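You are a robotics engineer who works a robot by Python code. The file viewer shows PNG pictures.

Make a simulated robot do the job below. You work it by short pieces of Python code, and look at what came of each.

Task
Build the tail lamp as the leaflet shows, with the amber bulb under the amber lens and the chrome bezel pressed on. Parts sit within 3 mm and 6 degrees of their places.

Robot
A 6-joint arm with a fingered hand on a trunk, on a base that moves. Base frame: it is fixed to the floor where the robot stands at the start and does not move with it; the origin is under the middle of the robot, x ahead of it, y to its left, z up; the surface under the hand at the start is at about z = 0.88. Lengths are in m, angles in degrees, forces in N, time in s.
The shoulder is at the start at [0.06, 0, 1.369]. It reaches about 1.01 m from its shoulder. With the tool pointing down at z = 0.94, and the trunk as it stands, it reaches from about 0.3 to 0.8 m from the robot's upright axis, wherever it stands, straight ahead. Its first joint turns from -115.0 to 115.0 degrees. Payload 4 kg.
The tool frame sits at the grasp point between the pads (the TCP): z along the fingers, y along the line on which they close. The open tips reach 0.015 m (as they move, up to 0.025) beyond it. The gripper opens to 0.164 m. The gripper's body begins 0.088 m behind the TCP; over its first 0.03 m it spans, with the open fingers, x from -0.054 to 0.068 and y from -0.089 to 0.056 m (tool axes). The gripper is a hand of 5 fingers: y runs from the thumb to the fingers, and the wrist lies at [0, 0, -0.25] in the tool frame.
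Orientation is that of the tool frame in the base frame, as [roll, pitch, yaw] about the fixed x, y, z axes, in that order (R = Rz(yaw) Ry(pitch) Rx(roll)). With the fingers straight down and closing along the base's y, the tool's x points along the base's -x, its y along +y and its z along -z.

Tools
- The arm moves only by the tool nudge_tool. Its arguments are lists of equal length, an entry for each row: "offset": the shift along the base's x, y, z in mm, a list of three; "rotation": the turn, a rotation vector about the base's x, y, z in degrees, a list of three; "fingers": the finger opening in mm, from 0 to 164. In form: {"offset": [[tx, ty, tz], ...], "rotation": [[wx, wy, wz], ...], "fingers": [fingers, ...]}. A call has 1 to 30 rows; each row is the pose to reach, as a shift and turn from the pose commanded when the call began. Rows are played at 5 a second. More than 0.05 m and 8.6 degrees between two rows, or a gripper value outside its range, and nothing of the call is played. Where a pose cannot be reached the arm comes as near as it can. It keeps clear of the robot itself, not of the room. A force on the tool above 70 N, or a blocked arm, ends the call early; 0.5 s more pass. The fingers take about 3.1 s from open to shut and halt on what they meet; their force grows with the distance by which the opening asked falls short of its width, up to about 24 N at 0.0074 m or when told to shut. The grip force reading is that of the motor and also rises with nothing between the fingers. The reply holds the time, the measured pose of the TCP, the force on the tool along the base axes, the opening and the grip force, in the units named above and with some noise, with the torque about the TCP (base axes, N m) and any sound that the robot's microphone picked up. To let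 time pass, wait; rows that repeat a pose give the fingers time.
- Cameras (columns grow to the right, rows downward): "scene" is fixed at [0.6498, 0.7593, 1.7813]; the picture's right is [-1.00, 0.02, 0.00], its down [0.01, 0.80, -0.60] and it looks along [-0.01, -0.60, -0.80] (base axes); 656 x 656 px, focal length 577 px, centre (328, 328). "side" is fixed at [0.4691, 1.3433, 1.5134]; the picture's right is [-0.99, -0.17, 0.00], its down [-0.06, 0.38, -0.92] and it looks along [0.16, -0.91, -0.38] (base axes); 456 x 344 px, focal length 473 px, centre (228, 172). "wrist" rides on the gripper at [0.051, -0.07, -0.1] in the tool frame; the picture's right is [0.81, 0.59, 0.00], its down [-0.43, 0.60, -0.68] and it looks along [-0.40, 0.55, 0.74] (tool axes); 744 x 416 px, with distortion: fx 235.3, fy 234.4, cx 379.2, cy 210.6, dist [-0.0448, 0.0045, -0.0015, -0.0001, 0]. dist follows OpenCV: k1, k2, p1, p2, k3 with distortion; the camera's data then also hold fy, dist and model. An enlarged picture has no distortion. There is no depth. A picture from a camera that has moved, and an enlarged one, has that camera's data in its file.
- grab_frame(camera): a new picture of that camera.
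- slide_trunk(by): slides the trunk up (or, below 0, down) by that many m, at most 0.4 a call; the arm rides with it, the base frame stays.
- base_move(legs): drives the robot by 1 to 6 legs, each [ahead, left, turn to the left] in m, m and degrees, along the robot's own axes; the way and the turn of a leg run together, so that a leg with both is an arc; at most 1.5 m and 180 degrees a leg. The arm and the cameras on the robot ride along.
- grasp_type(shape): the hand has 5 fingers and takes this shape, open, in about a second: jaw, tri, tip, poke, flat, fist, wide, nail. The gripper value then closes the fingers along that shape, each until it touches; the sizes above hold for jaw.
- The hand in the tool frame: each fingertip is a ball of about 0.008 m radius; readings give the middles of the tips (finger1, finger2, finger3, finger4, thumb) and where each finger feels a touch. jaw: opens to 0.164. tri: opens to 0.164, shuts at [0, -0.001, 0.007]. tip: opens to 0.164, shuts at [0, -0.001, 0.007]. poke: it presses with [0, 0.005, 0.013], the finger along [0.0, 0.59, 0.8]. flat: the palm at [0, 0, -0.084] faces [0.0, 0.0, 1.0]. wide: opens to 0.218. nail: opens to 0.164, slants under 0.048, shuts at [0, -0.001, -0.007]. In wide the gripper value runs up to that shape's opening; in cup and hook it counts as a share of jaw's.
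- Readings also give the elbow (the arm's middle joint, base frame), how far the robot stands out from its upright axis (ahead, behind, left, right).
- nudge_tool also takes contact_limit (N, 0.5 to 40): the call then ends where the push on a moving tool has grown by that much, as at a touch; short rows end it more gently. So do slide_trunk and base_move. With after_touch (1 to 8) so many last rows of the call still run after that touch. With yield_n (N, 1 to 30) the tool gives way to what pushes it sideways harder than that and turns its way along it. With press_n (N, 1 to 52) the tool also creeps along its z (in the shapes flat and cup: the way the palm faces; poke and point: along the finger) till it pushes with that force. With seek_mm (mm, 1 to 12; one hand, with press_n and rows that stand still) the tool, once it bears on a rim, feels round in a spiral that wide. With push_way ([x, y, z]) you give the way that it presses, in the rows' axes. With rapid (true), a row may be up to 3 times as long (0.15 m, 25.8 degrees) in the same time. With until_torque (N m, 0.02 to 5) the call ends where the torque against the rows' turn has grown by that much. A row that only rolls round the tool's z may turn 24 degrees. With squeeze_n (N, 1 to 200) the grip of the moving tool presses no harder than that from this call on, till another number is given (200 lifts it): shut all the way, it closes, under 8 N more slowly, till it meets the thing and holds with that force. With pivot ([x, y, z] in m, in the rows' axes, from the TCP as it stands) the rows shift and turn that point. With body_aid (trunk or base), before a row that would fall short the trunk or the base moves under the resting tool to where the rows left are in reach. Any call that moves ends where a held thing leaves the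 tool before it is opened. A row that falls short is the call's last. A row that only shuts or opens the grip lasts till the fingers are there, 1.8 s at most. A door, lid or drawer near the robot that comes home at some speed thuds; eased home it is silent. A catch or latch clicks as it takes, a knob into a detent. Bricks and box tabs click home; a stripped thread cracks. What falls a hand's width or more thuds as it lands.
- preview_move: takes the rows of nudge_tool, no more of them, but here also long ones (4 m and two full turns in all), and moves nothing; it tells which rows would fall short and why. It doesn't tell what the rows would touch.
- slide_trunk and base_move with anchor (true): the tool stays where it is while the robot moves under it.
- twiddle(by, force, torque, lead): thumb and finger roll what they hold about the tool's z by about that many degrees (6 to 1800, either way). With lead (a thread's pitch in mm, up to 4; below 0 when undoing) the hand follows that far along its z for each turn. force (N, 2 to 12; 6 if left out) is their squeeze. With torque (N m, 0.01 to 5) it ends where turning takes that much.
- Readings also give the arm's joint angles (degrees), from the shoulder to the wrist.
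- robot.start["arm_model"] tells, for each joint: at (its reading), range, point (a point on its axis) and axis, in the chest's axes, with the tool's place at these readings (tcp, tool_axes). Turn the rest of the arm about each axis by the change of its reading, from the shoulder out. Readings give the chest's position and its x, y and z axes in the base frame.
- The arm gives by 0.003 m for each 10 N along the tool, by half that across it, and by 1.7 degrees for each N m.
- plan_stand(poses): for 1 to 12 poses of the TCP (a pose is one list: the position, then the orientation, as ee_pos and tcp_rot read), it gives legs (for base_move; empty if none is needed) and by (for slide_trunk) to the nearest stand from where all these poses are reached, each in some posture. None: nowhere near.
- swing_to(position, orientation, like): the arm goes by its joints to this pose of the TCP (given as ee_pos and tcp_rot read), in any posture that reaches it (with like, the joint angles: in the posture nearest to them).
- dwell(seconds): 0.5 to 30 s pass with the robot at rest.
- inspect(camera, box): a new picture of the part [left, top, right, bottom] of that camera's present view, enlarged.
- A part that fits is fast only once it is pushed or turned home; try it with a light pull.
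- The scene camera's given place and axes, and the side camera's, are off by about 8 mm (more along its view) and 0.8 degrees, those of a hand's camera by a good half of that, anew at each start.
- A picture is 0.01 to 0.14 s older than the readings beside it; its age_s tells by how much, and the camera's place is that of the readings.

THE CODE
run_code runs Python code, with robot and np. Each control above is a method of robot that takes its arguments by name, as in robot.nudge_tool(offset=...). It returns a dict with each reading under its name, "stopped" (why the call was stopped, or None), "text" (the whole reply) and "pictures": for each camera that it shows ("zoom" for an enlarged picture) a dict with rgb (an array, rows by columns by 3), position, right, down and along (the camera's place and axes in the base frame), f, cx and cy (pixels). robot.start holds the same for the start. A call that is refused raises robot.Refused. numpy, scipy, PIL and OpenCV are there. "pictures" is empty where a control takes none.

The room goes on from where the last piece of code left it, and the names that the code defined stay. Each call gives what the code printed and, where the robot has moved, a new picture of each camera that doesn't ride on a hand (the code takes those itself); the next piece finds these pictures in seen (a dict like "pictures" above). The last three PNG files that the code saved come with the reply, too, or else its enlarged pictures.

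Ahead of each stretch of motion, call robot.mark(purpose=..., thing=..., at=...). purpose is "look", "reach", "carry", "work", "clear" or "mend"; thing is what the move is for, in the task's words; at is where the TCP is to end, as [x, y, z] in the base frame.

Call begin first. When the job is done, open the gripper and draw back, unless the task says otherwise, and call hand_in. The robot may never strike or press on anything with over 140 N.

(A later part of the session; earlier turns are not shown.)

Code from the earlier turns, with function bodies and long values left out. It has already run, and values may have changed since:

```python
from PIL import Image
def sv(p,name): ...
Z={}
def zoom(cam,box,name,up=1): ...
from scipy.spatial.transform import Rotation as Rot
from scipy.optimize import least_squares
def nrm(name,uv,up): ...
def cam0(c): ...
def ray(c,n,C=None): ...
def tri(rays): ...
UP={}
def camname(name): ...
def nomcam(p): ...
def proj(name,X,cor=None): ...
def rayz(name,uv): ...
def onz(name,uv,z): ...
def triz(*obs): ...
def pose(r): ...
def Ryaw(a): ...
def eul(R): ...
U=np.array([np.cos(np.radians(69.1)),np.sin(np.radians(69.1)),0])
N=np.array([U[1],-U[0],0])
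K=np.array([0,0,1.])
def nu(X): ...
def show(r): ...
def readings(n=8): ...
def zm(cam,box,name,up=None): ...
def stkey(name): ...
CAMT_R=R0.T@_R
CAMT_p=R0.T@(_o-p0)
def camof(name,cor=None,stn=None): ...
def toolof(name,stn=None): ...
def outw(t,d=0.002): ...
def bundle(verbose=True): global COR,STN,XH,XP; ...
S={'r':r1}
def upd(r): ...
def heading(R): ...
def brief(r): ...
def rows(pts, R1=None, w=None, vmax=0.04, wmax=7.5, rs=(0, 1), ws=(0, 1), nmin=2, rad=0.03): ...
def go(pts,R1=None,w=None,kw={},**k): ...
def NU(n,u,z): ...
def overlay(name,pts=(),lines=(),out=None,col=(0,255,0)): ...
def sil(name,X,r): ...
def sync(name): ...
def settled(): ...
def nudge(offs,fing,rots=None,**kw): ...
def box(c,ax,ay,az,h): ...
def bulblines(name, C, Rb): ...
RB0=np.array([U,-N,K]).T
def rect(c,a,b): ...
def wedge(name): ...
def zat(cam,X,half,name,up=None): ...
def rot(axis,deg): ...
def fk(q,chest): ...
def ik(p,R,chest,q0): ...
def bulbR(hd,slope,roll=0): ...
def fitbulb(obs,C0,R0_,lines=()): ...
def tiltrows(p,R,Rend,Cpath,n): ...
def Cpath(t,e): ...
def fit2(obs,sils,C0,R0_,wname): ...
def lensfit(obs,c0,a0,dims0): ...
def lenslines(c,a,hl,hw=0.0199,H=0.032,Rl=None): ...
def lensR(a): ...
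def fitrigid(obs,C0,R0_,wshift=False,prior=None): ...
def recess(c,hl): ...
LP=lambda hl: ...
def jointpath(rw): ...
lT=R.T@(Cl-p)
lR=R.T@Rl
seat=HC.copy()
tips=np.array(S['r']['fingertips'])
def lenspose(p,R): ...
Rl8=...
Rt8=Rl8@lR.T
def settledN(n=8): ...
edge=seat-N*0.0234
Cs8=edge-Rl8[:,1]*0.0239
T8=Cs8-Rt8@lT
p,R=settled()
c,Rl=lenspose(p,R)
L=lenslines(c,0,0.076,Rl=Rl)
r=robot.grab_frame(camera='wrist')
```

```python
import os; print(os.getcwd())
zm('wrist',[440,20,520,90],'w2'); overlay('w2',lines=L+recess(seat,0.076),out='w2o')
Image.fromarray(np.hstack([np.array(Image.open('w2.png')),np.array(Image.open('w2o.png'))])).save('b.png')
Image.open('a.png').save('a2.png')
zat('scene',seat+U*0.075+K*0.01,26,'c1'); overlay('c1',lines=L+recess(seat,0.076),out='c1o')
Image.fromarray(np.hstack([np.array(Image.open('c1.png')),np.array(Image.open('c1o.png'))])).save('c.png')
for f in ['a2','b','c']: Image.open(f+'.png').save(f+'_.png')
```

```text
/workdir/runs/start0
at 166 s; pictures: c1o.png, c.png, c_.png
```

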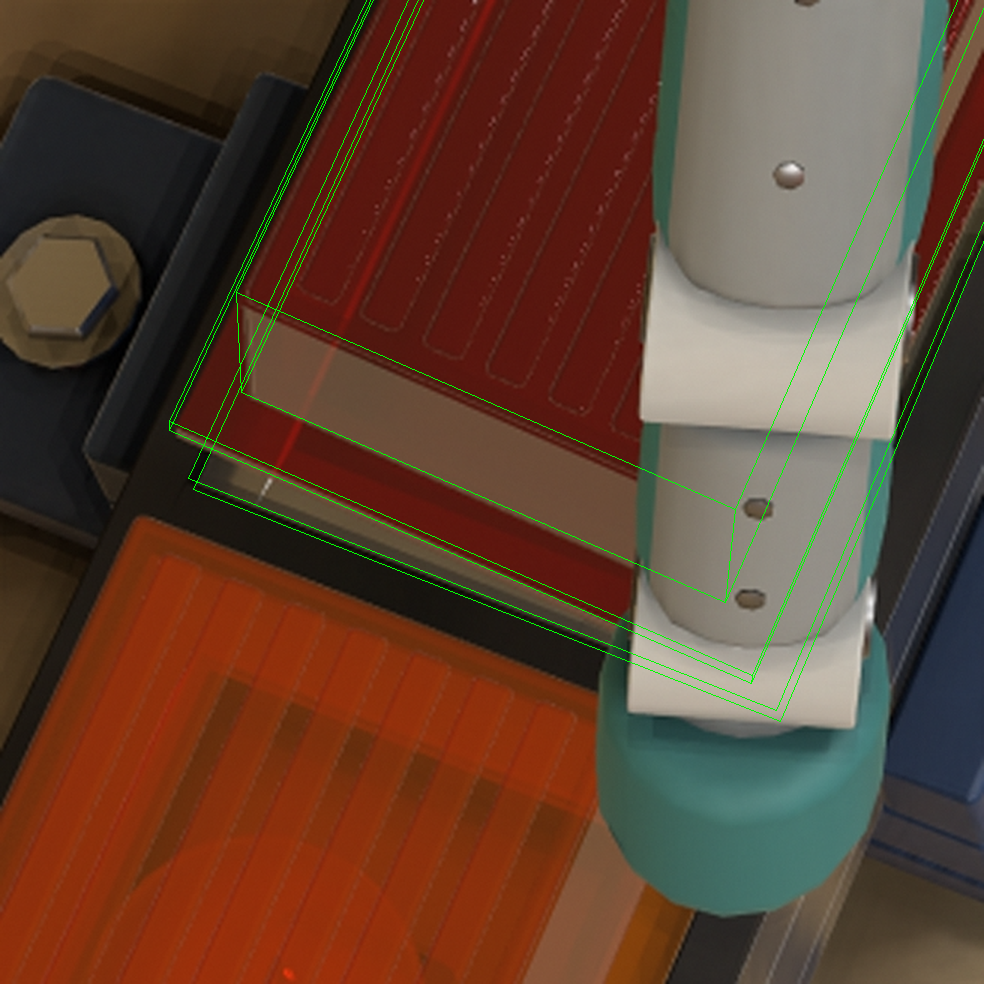

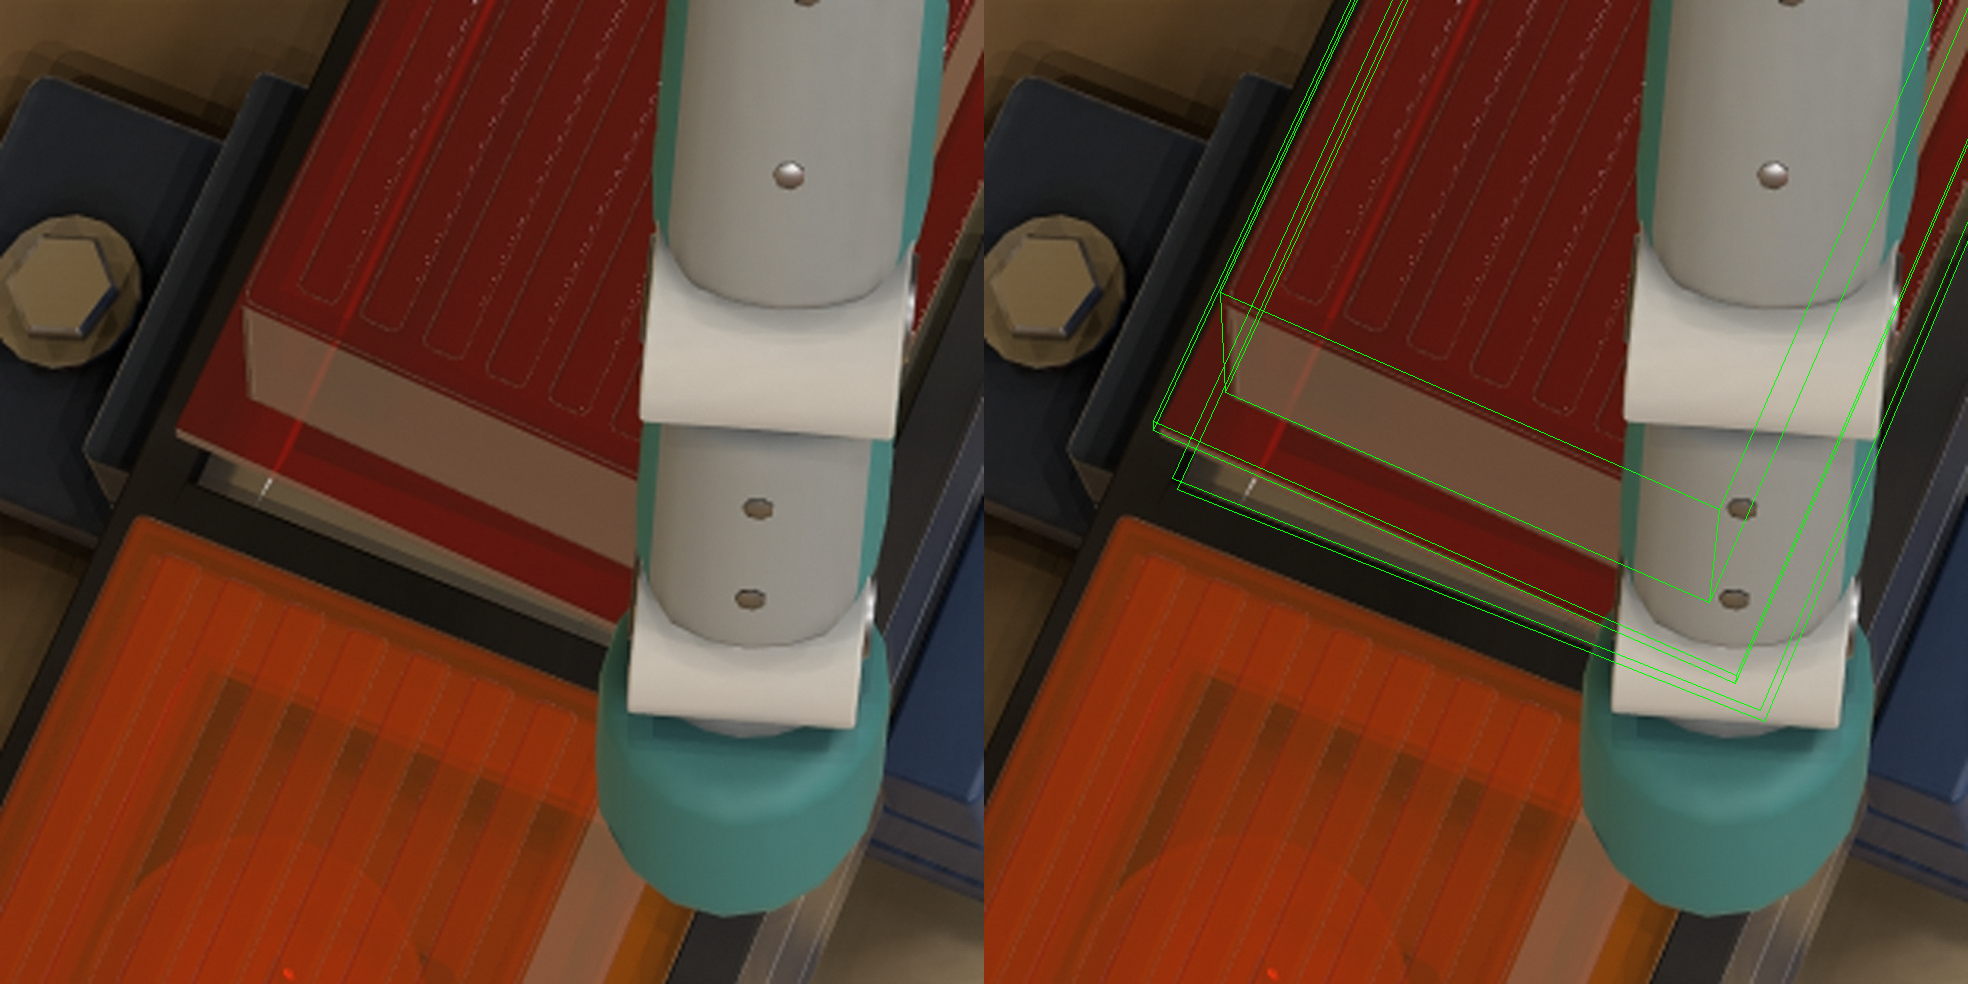

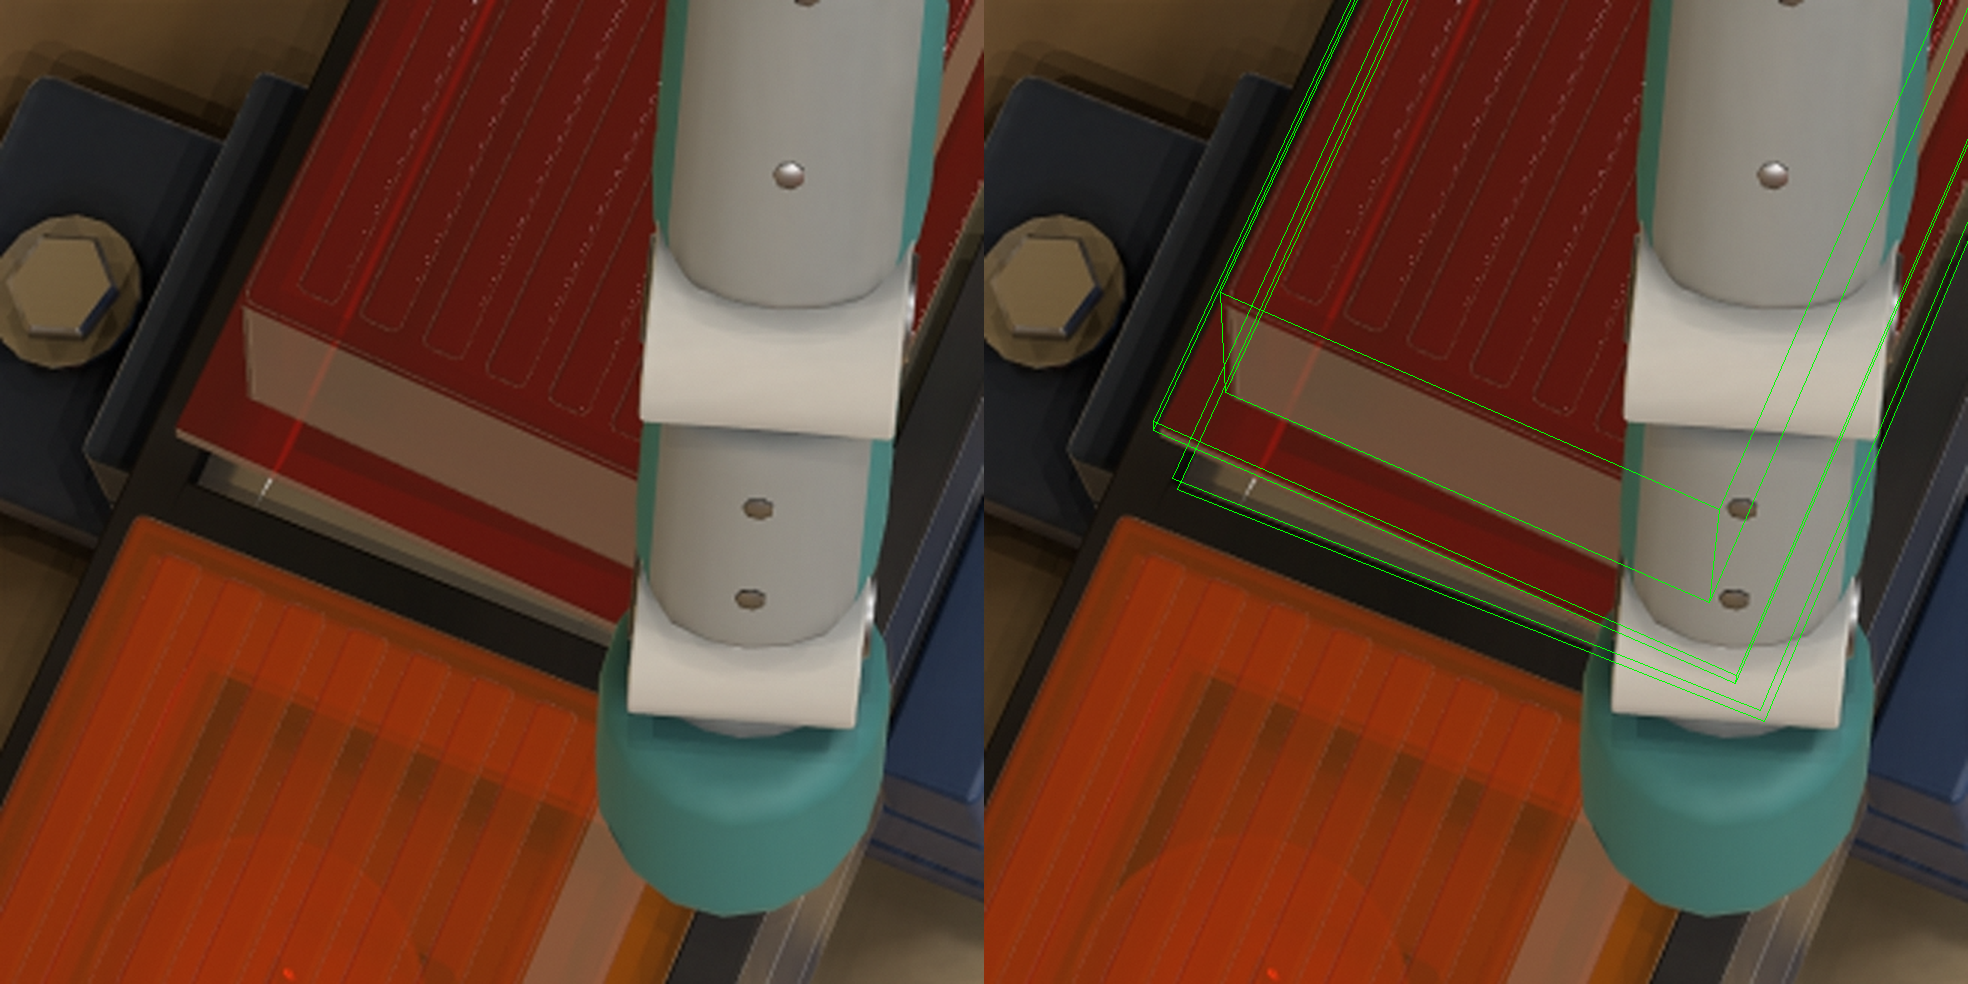

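View /workdir/runs/start0/a.png

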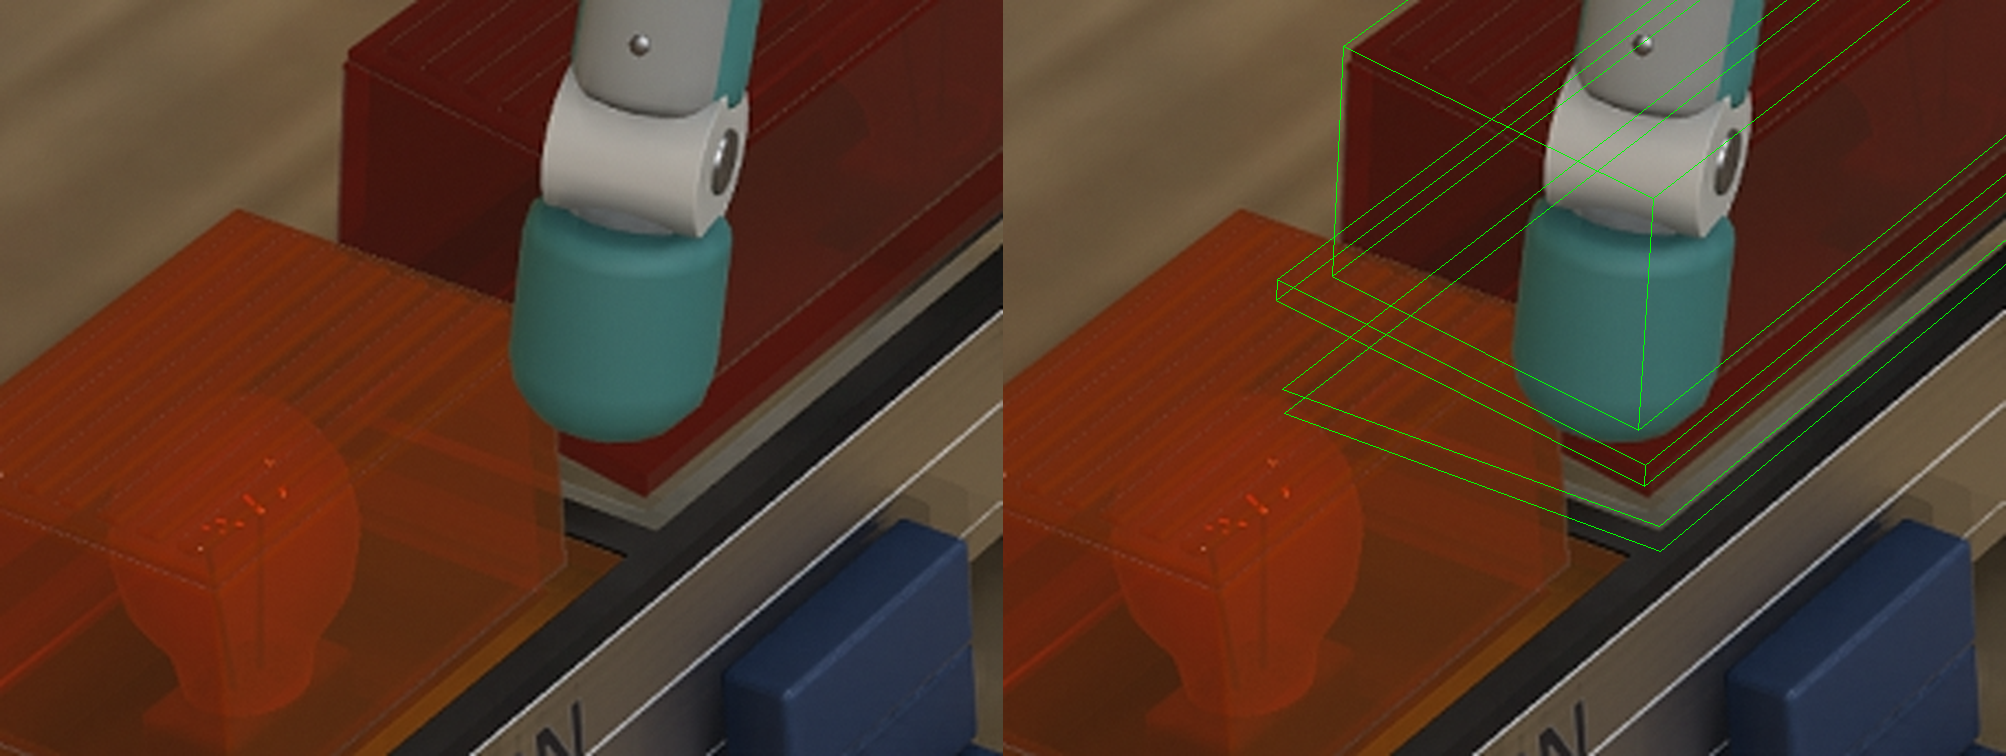

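View /workdir/runs/start0/b.png

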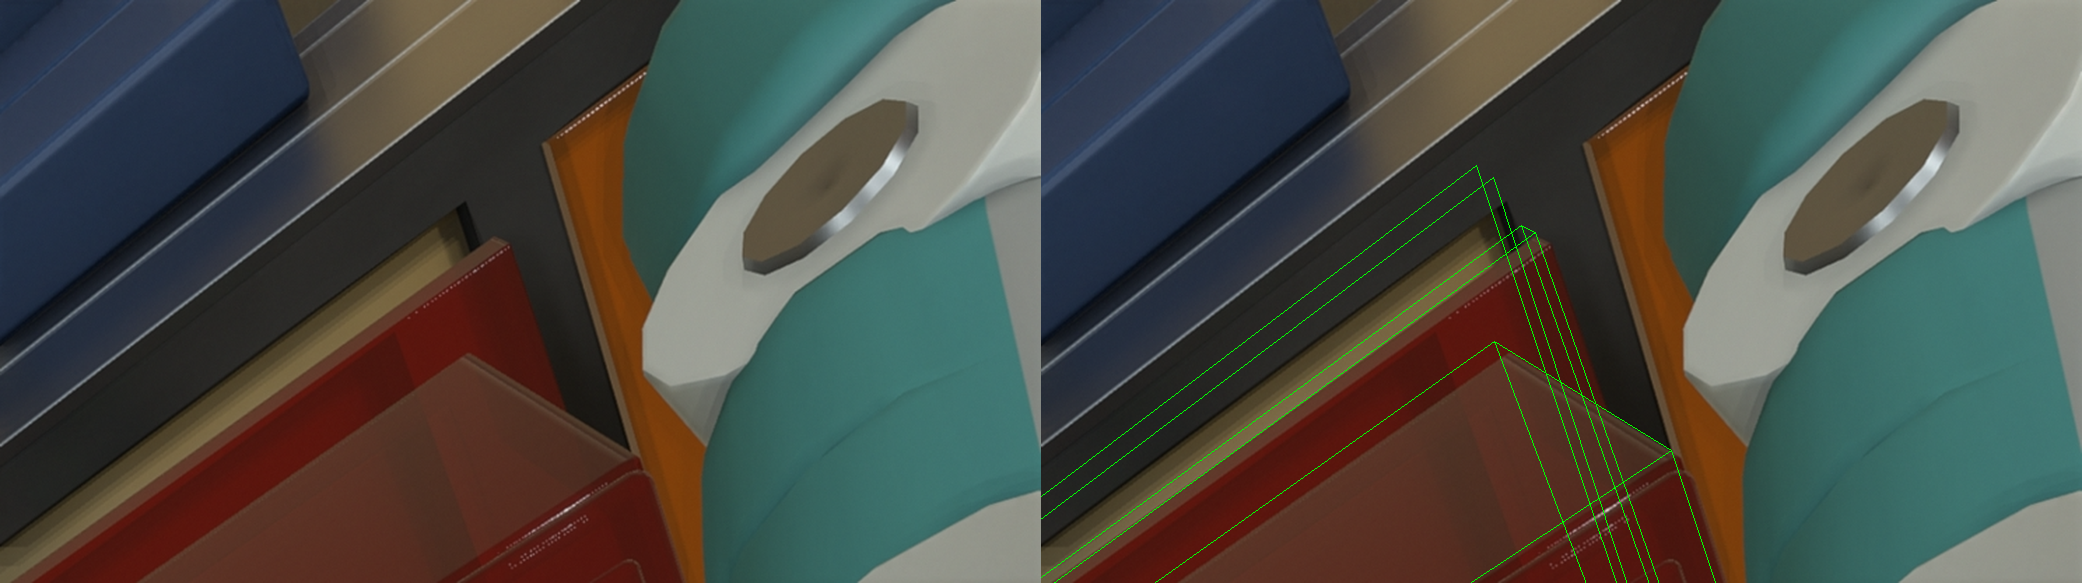

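```python
def tile(names,out,h=700):
    ims=[Image.open(n+'.png') for n in names]; ims=[im.resize((int(im.width*h/im.height),h),Image.LANCZOS) if im.height!=h else im for im in ims]
    Image.fromarray(np.hstack([np.array(im.convert('RGB')) for im in ims])).save(out+'.png')
zat('side',seat-U*0.08-N*0.024+K*0.006,10,'s3'); 
zm('wrist',[270,190,330,275],'w3'); overlay('w3',lines=L,out='w3o')
zm('wrist',[330,30,520,170],'w4'); overlay('w4',lines=L+recess(seat,0.076),out='w4o')
Image.open('s3.png').save('s3_.png')
```

```text
at 166 s; pictures: w4.png, w4o.png, s3_.png
```

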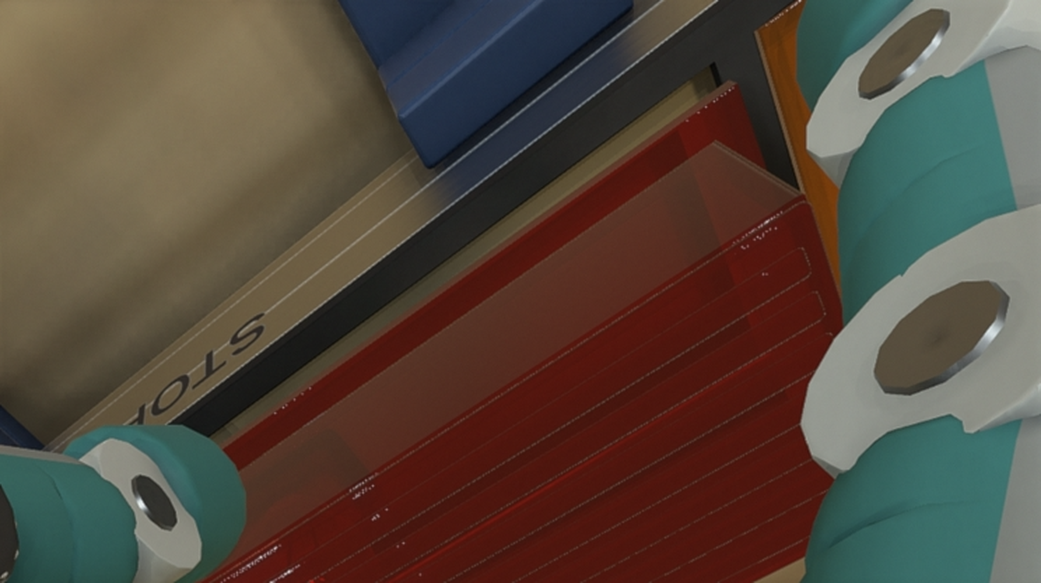

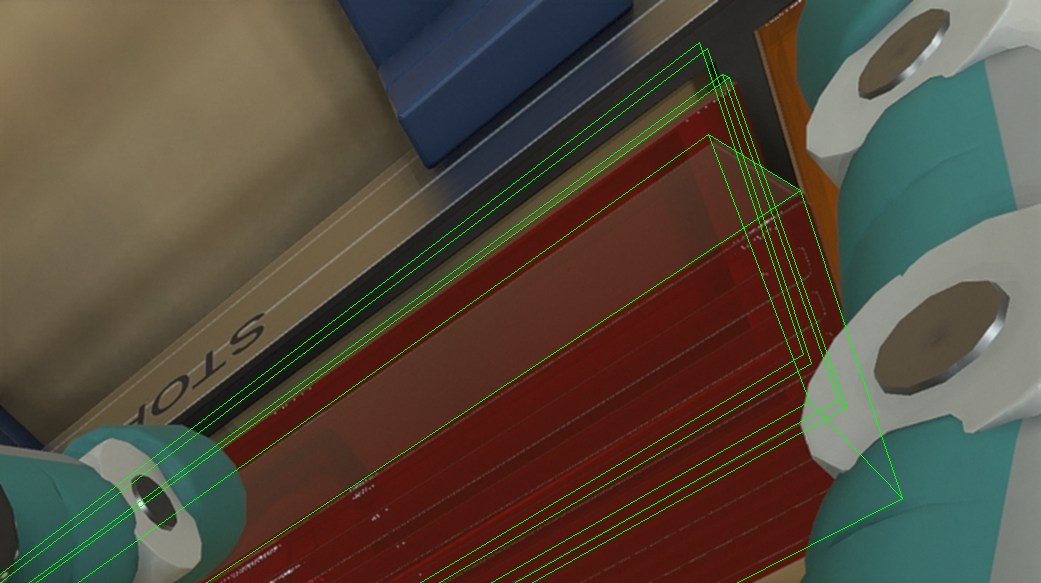

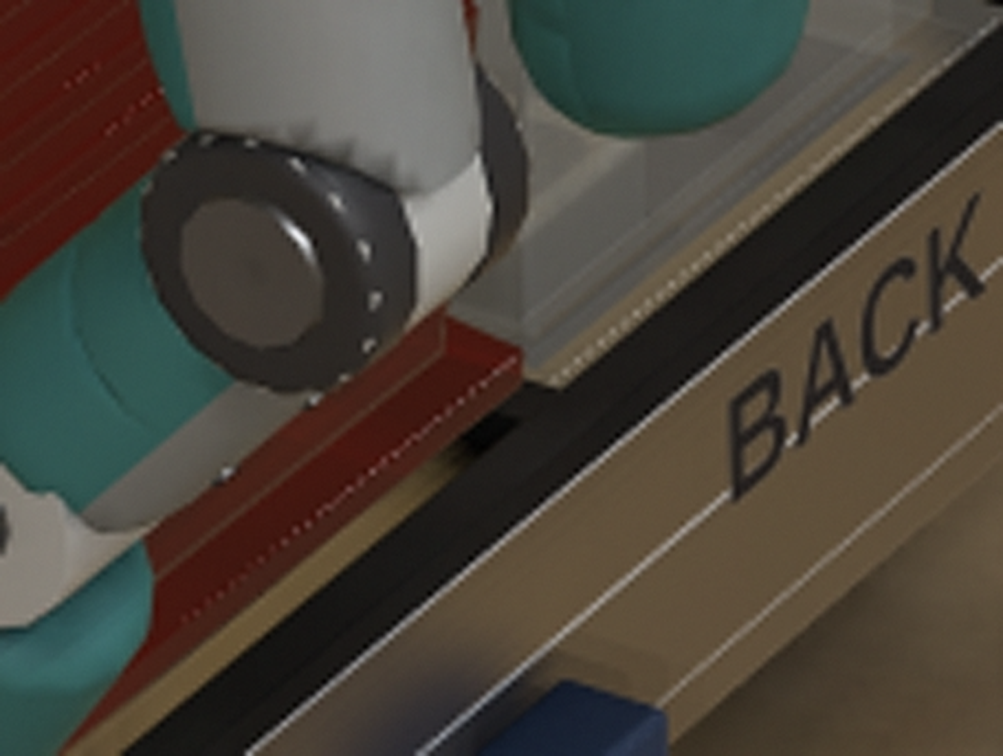

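```python
def ray(name,uv):
    o,R_=camof(name); z=Z[name]; d=np.array([(uv[0]/UP[name]-z['cx'])/z['f'],(uv[1]/UP[name]-z['cy'])/z['f'],1]); return o,R_@d
rim=lambda su,sn: seat+U*su*0.0805+N*sn*0.0245+K*0.003
# lens frame: x=U, y=-N
lo=[('s1',(645,495),(0.08,0.0239,0)),('s1',(646,474),(0.08,0.0239,0.0027)),('s3',(522,351),(-0.08,0.0239,0.0027)),('s3',(521,381),(-0.08,0.0239,0)),
    ('w2',(498,236),(0.08,0.0239,0)),('w2',(510,244),(0.08,0.0239,0.0027)),('w2',(467,354),(0.076,0.0199,0.0027)),
    ('c1',(177,431),(0.08,-0.0239,0.0027)),('c1',(252,398),(0.076,-0.0199,0.0027))]
ro={'s1':((656,528),rim(1,-1)),'s3':((519,421),rim(-1,-1)),'w2':((465,201),rim(1,-1)),'c1':((188,484),rim(1,1))}
bias={k:np.array(v[0])-proj(k,v[1]) for k,v in ro.items()}; print({k:b.round(1) for k,b in bias.items()})
def sc(n,X): o,R_=camof(n); return ((X-o)@R_[:,2])*1000/UP[n]/Z[n]['f']
def lineres(n,A,B,uv):
    a,b=proj(n,A),proj(n,B); d=(b-a)/np.linalg.norm(b-a); return (np.array(uv)-a)@np.array([-d[1],d[0]])
rb=lineres('w4',rim(1,-1),rim(0,-1),(208,436)); print('rim line bias px',rb,lineres('w4',rim(1,-1),rim(0,-1),(714,63)))
def f(x):
    C=c+x[:3]; Rb=Rot.from_rotvec(x[3:]).as_matrix()@Rl; out=[]
    for n,uv,q in lo:
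        X=C+Rb@np.array(q); out+=list((proj(n,X)+bias[n]-uv)*sc(n,X))
    A,B=C+Rb@np.array([0.08,0.0239,0]),C+Rb@np.array([0,0.0239,0])
    out.append((lineres('w4',A,B,(222,446))-rb)*sc('w4',B))
    out+=list(np.degrees(x[3:])*0.15)
    return np.array(out)
s=least_squares(f,np.zeros(6),x_scale=[1e-3]*3+[0.01]*3); print(s.fun.round(2))
C=c+s.x[:3]; Rb=Rot.from_rotvec(s.x[3:]).as_matrix()@Rl
for su in (1,-1): print('near bottom corner',su,((nu(C+Rb@np.array([su*0.08,0.0239,0]))-nu(seat))*1000).round(2))
print((RB0.T@Rb).round(4), np.degrees(RB0.T@s.x[3:]).round(2))
```

```text
{'s1': array([-0.2,  1.7]), 's3': array([1.6, 5.1]), 'w2': array([12.6, 23.7]), 'c1': array([-0.2,  5.7])}
rim line bias px -7.883074243130578 -14.929045654131244
[-0.16 -0.15 -0.1  -0.15 -0.02 -0.15 -0.22  0.03 -0.25  0.04 -0.12 -0.12  0.   -0.08 -0.07 -0.14 -0.27  0.16 -0.58 -0.05 -0.08 -0.06]
near bottom corner 1 [-23.21  80.54   6.75]
near bottom corner -1 [-25.19 -79.44   6.85]
[[ 0.9999  0.0122  0.0024]
 [-0.0124  0.9892  0.1461]
 [-0.0006 -0.1461  0.9893]] [-0.6   0.1  -0.42]
at 166 s; pictures: none, as the robot has not moved
```

```python
lT=R.T@(C-p); lR=R.T@Rb   # refreshed in-hand pose (in the settled frame)
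d=N*0.00075-U*0.00045
offs=[d*0.6-K*0.001,d-K*0.002,d-K*0.003,d-K*0.0042,d-K*0.0054,d-K*0.0064,d-K*0.0072,d-K*0.0078]
rots=[K*0.3]+[K*0.55]*7
S['p'],S['R']=p,R
r=nudge(offs,0,rots,contact_limit=2.0); print(r['touch'])
p,R=settled(); c,Rl=lenspose(p,R)
for su in (1,-1): print('near bottom corner',su,((nu(c+Rl@np.array([su*0.08,0.0239,0]))-nu(seat))*1000).round(2))
zat('side',seat+U*0.08-N*0.024+K*0.006,12,'s1'); zat('side',seat-U*0.08-N*0.024+K*0.006,12,'s3'); zm('wrist',[440,20,520,90],'w2')
```

```text
STOPPED: stopped in row 8: the force on the tool changed by as much as was asked; the commanded pose now lies on the row's line, as far along as the tool got
t: 167.9 | ee_pos: [0.7374, 0.4449, 0.9613] | tcp_rot: [173.0, 0.1, 69.5] | wrist_force: [0.3, -0.2, 1.8] | ft_torque: [-0.02, 0.05, -0.01] | width: 0.0399 | grasp_force: 7.0 | fingertips: [[0.0895, -0.0288, 0.0049], [0.0152, 0.0224, 0.007], [-0.0156, 0.0208, 0.0071], [-0.0888, -0.0289, 0.0053], [0.0009, -0.0296, 0.007]] | touch: [-, [0.0158, 0.0159, 0.0068], [-0.0155, 0.0161, 0.0066], -, [-0.0002, -0.0239, 0.0067]] | stops so far: 1 | stopped in row 8: the force on the tool changed by as much as was asked; the commanded pose now lies on the row's line, as far along as the tool got
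   nu [0.5302 0.6787 0.9613] head -20.49 tilt [ 6.51 -2.54] F nu [ 0.4 -0.1  1.8]
[None, [0.0158, 0.0159, 0.0068], [-0.0155, 0.0161, 0.0066], None, [-0.0002, -0.0239, 0.0067]]
   settled nu [0.5307 0.6808 0.9602] head -20.50 tilt [ 6.43 -2.47]
near bottom corner 1 [-24.45  80.67   0.77]
near bottom corner -1 [-24.84 -79.33   1.21]
at 168 s; pictures: scene, side, s1.png, s3.png, w2.png
```

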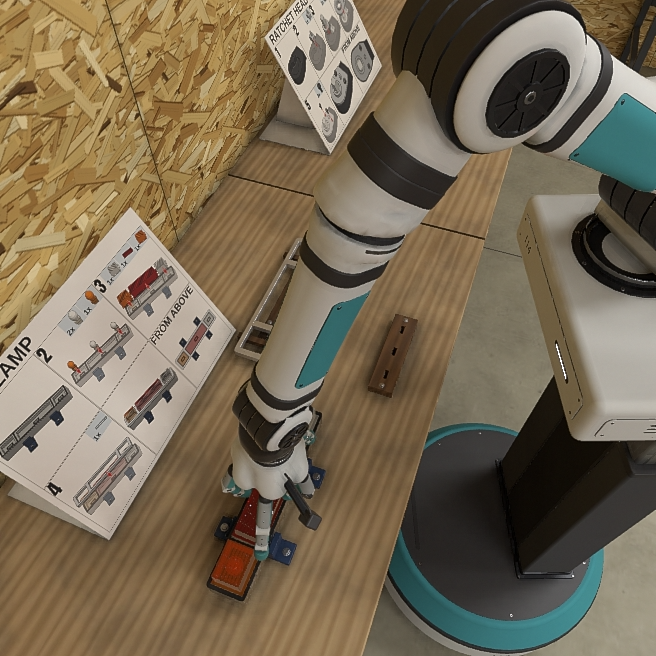

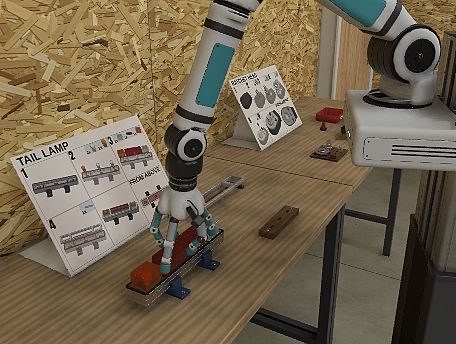

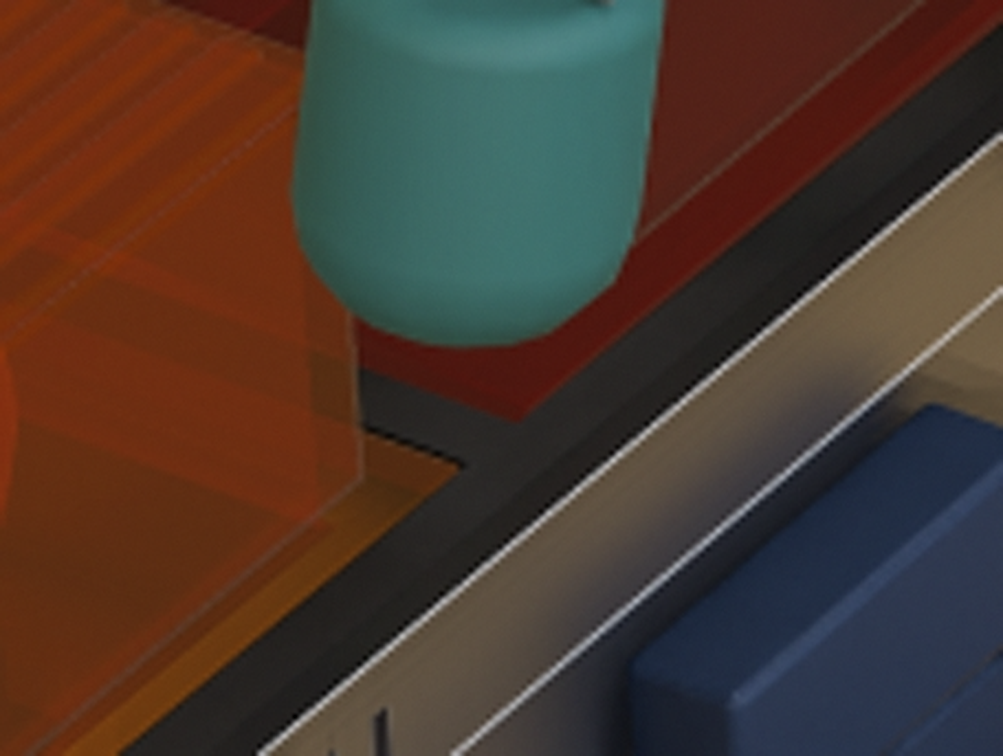

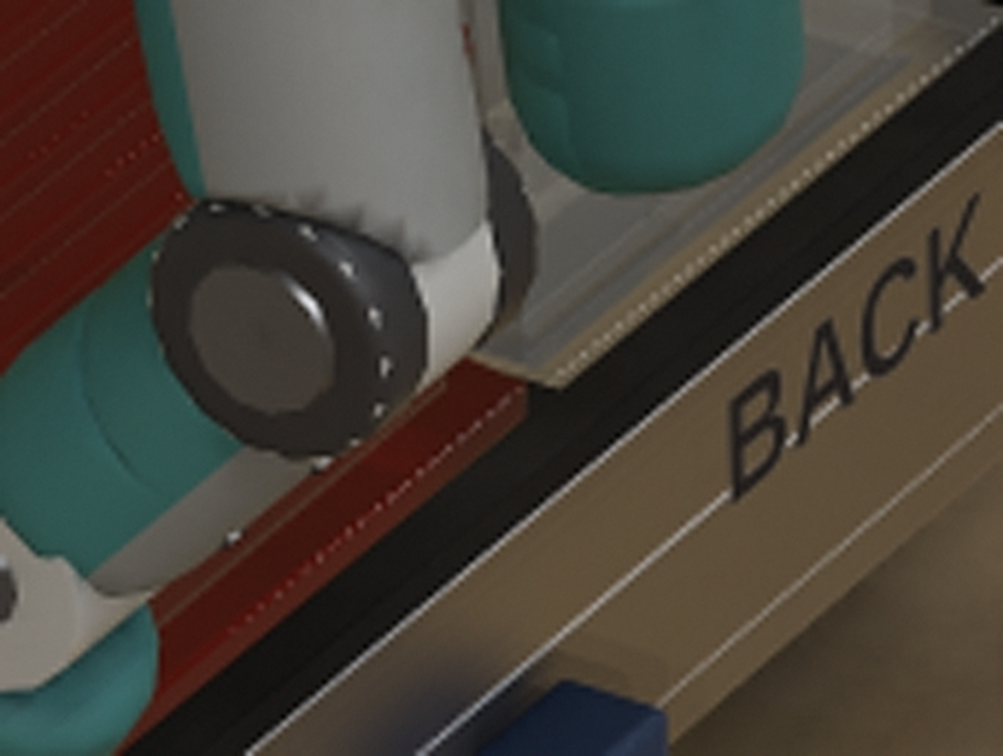

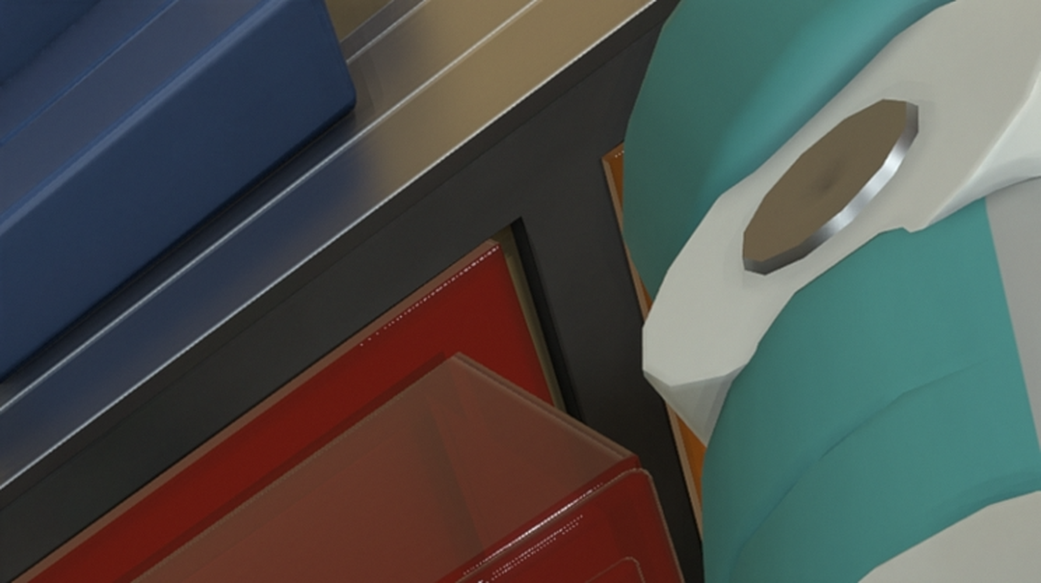

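```python
d=U*0.00135+N*0.0004
r=nudge([d*0.4+K*0.0004,d+K*0.0005,d+K*0.0002,d-K*0.0006,d-K*0.0014,d-K*0.0021,d-K*0.0027],0,contact_limit=2.5); print(r['touch'])
p,R=settled()
zat('side',seat+U*0.08-N*0.024+K*0.006,12,'s1'); zat('side',seat-U*0.08-N*0.024+K*0.006,12,'s3'); zm('wrist',[440,20,520,90],'w2')
```

```text
STOPPED: stopped in row 7: the force on the tool changed by as much as was asked; the commanded pose now lies on the row's line, as far along as the tool got
t: 169.8 | ee_pos: [0.7374, 0.4467, 0.9599] | tcp_rot: [173.0, 0.1, 69.4] | wrist_force: [-0.3, -1.3, 0.2] | ft_torque: [0.0, 0.04, -0.05] | width: 0.0392 | grasp_force: 6.9 | fingertips: [[0.0895, -0.0288, 0.0049], [0.0152, 0.0224, 0.007], [-0.0166, 0.022, 0.0068], [-0.0888, -0.0289, 0.0053], [-0.0011, -0.0291, 0.0067]] | touch: [-, [0.0159, 0.0169, 0.0075], [-0.0162, 0.0162, 0.0064], -, [0.0002, -0.0238, 0.0072]] | stops so far: 1 | stopped in row 7: the force on the tool changed by as much as was asked; the commanded pose now lies on the row's line, as far along as the tool got
   nu [0.5295 0.6804 0.9599] head -20.59 tilt [ 6.5  -2.55] F nu [ 0.2 -1.3  0.2]
[None, [0.0159, 0.0169, 0.0075], [-0.0162, 0.0162, 0.0064], None, [0.0002, -0.0238, 0.0072]]
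   settled nu [0.5302 0.6806 0.9591] head -20.61 tilt [ 6.54 -2.52]
at 170 s; pictures: scene, side, s1.png, s3.png, w2.png
```

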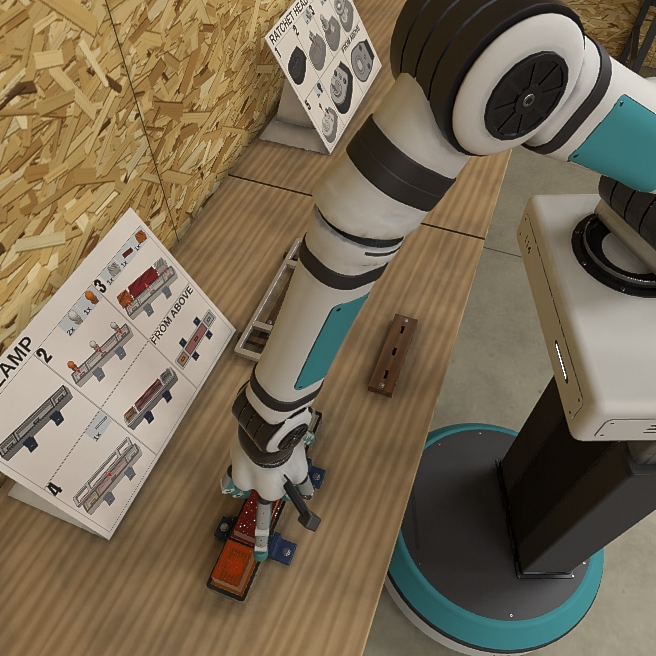

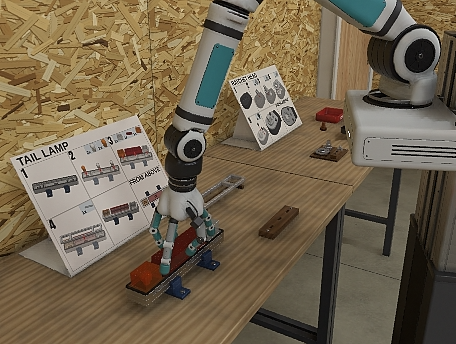

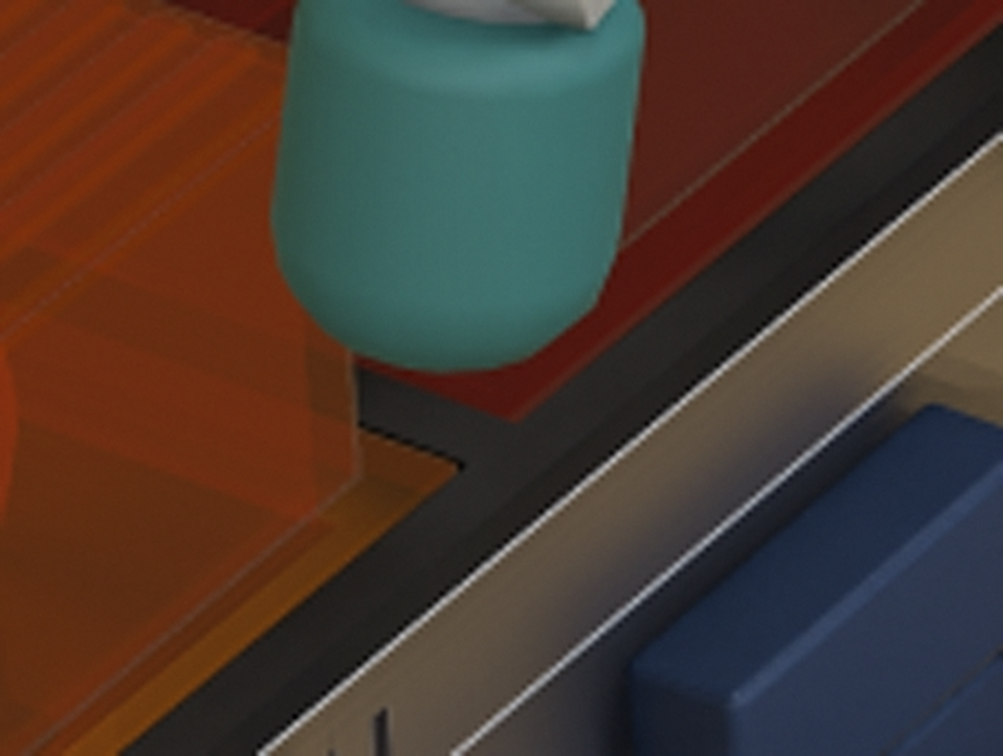

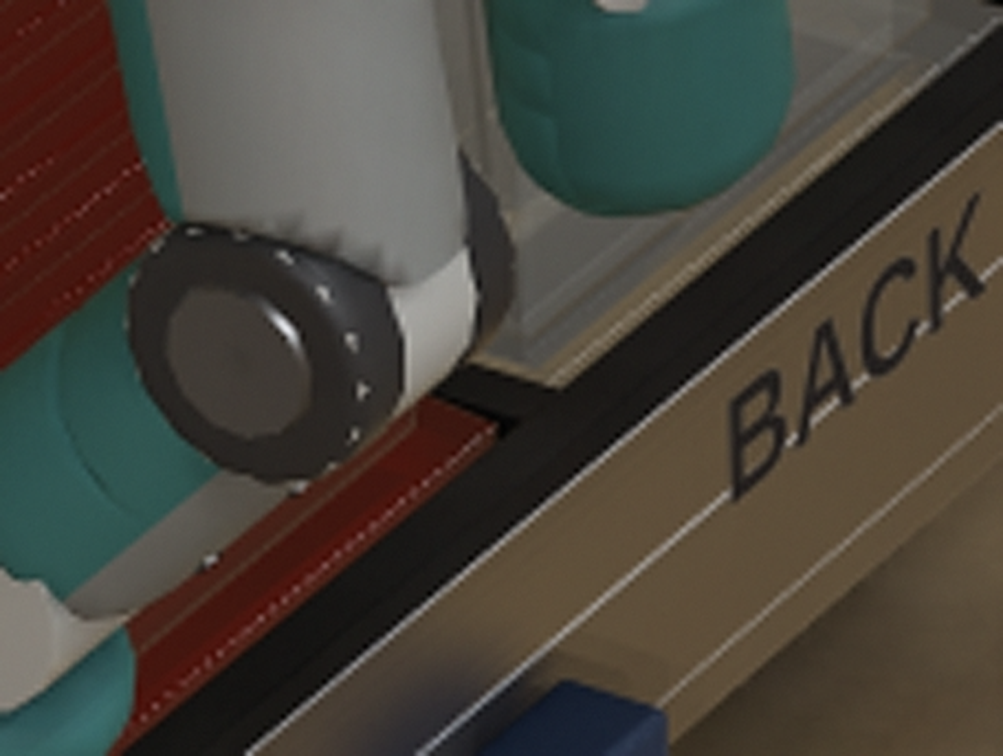

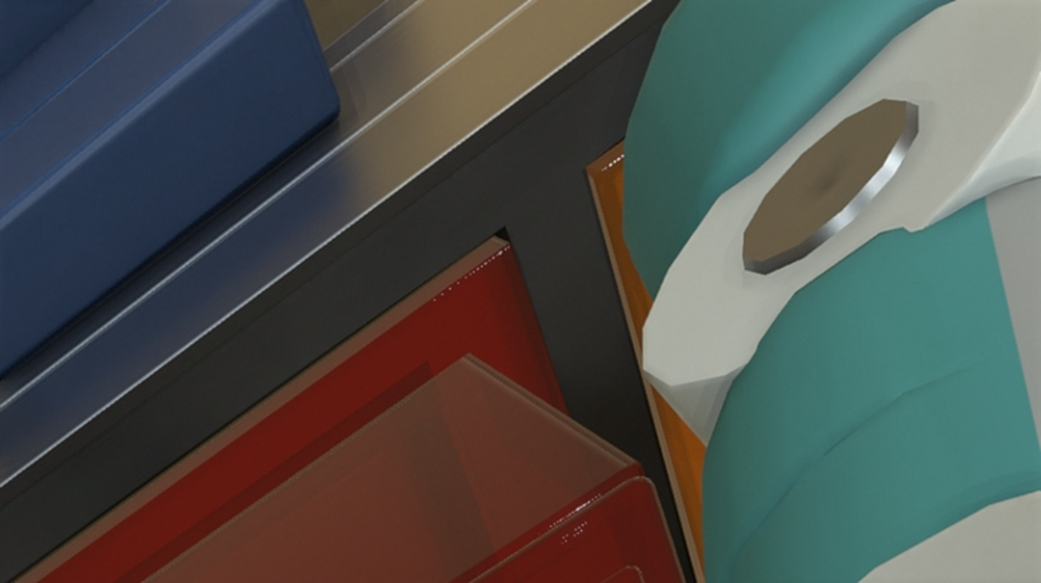

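```python
S['p'],S['R']=p,R
d=-U*0.0006-N*0.0006-K*0.0003
robot.mark(purpose='clear',thing='red lens',at=(p+K*0.075).tolist())
r=nudge([d,d,d,d,d],[0,38,46,56,68]); print(r['fingertips'],r['touch'])
zat('side',seat+K*0.012,55,'s1'); zat('scene',seat+U*0.075+K*0.01,26,'c1'); zm('wrist',[440,20,520,90],'w2')
```

```text
t: 172.3 | ee_pos: [0.7375, 0.447, 0.96] | tcp_rot: [173.0, 0.1, 69.5] | wrist_force: [0.3, -0.4, 1.1] | mean force: [-0.08, -0.44, 0.11] | ft_torque: [0.03, -0.02, -0.02] | width: 0.0668 | grasp_force: 0.1 | fingertips: [[0.1095, -0.0358, -0.0077], [0.0241, 0.0346, 0.0068], [-0.0241, 0.0341, 0.007], [-0.1105, -0.0361, -0.0085], [-0.0001, -0.0421, 0.0071]] | stops so far: 1
   nu [0.5295 0.6807 0.96  ] head -20.49 tilt [ 6.51 -2.54] F nu [ 0.4 -0.3  1.1]
Traceback (most recent call last):
  File "code91", line 4, in <module>
    r=nudge([d,d,d,d,d],[0,38,46,56,68]); print(r['fingertips'],r['touch'])
                                                                ~^^^^^^^^^
KeyError: 'touch'
at 172 s; pictures: scene, side
```

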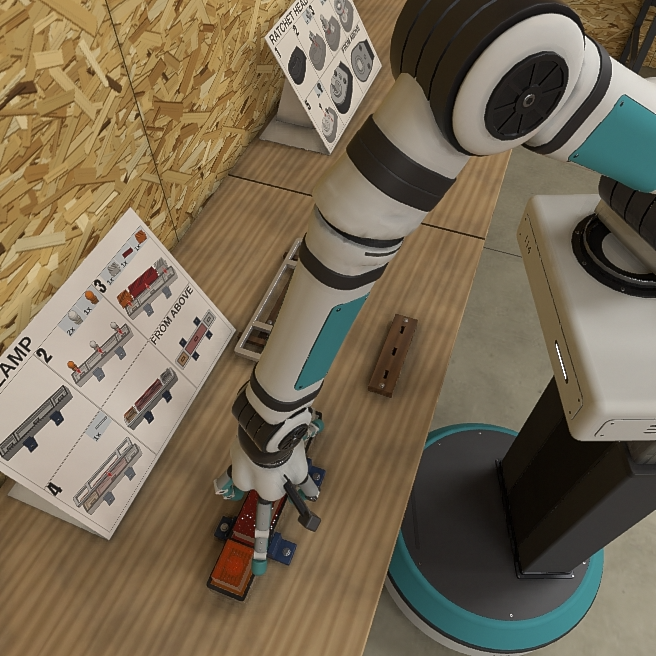

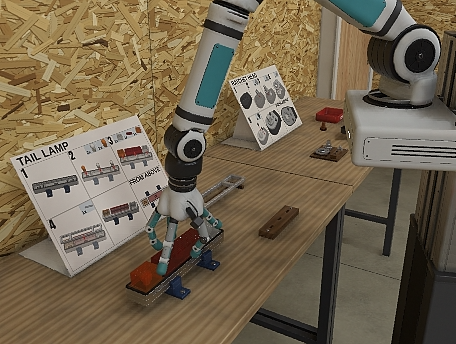

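```python
zat('side',seat+K*0.012,55,'s1'); zat('scene',seat+U*0.075+K*0.01,26,'c1'); overlay('c1',lines=lenslines(seat,69.1,0.076),out='c1o'); zm('wrist',[330,30,520,170],'w2')
overlay('s1',lines=lenslines(seat,69.1,0.076),out='s1o')
tile(['s1','s1o'],'a',756); tile(['c1','c1o'],'b',984); Image.open('w2.png').save('w2_.png')
```

```text
at 172 s; pictures: s1o.png, b.png, w2_.png
```

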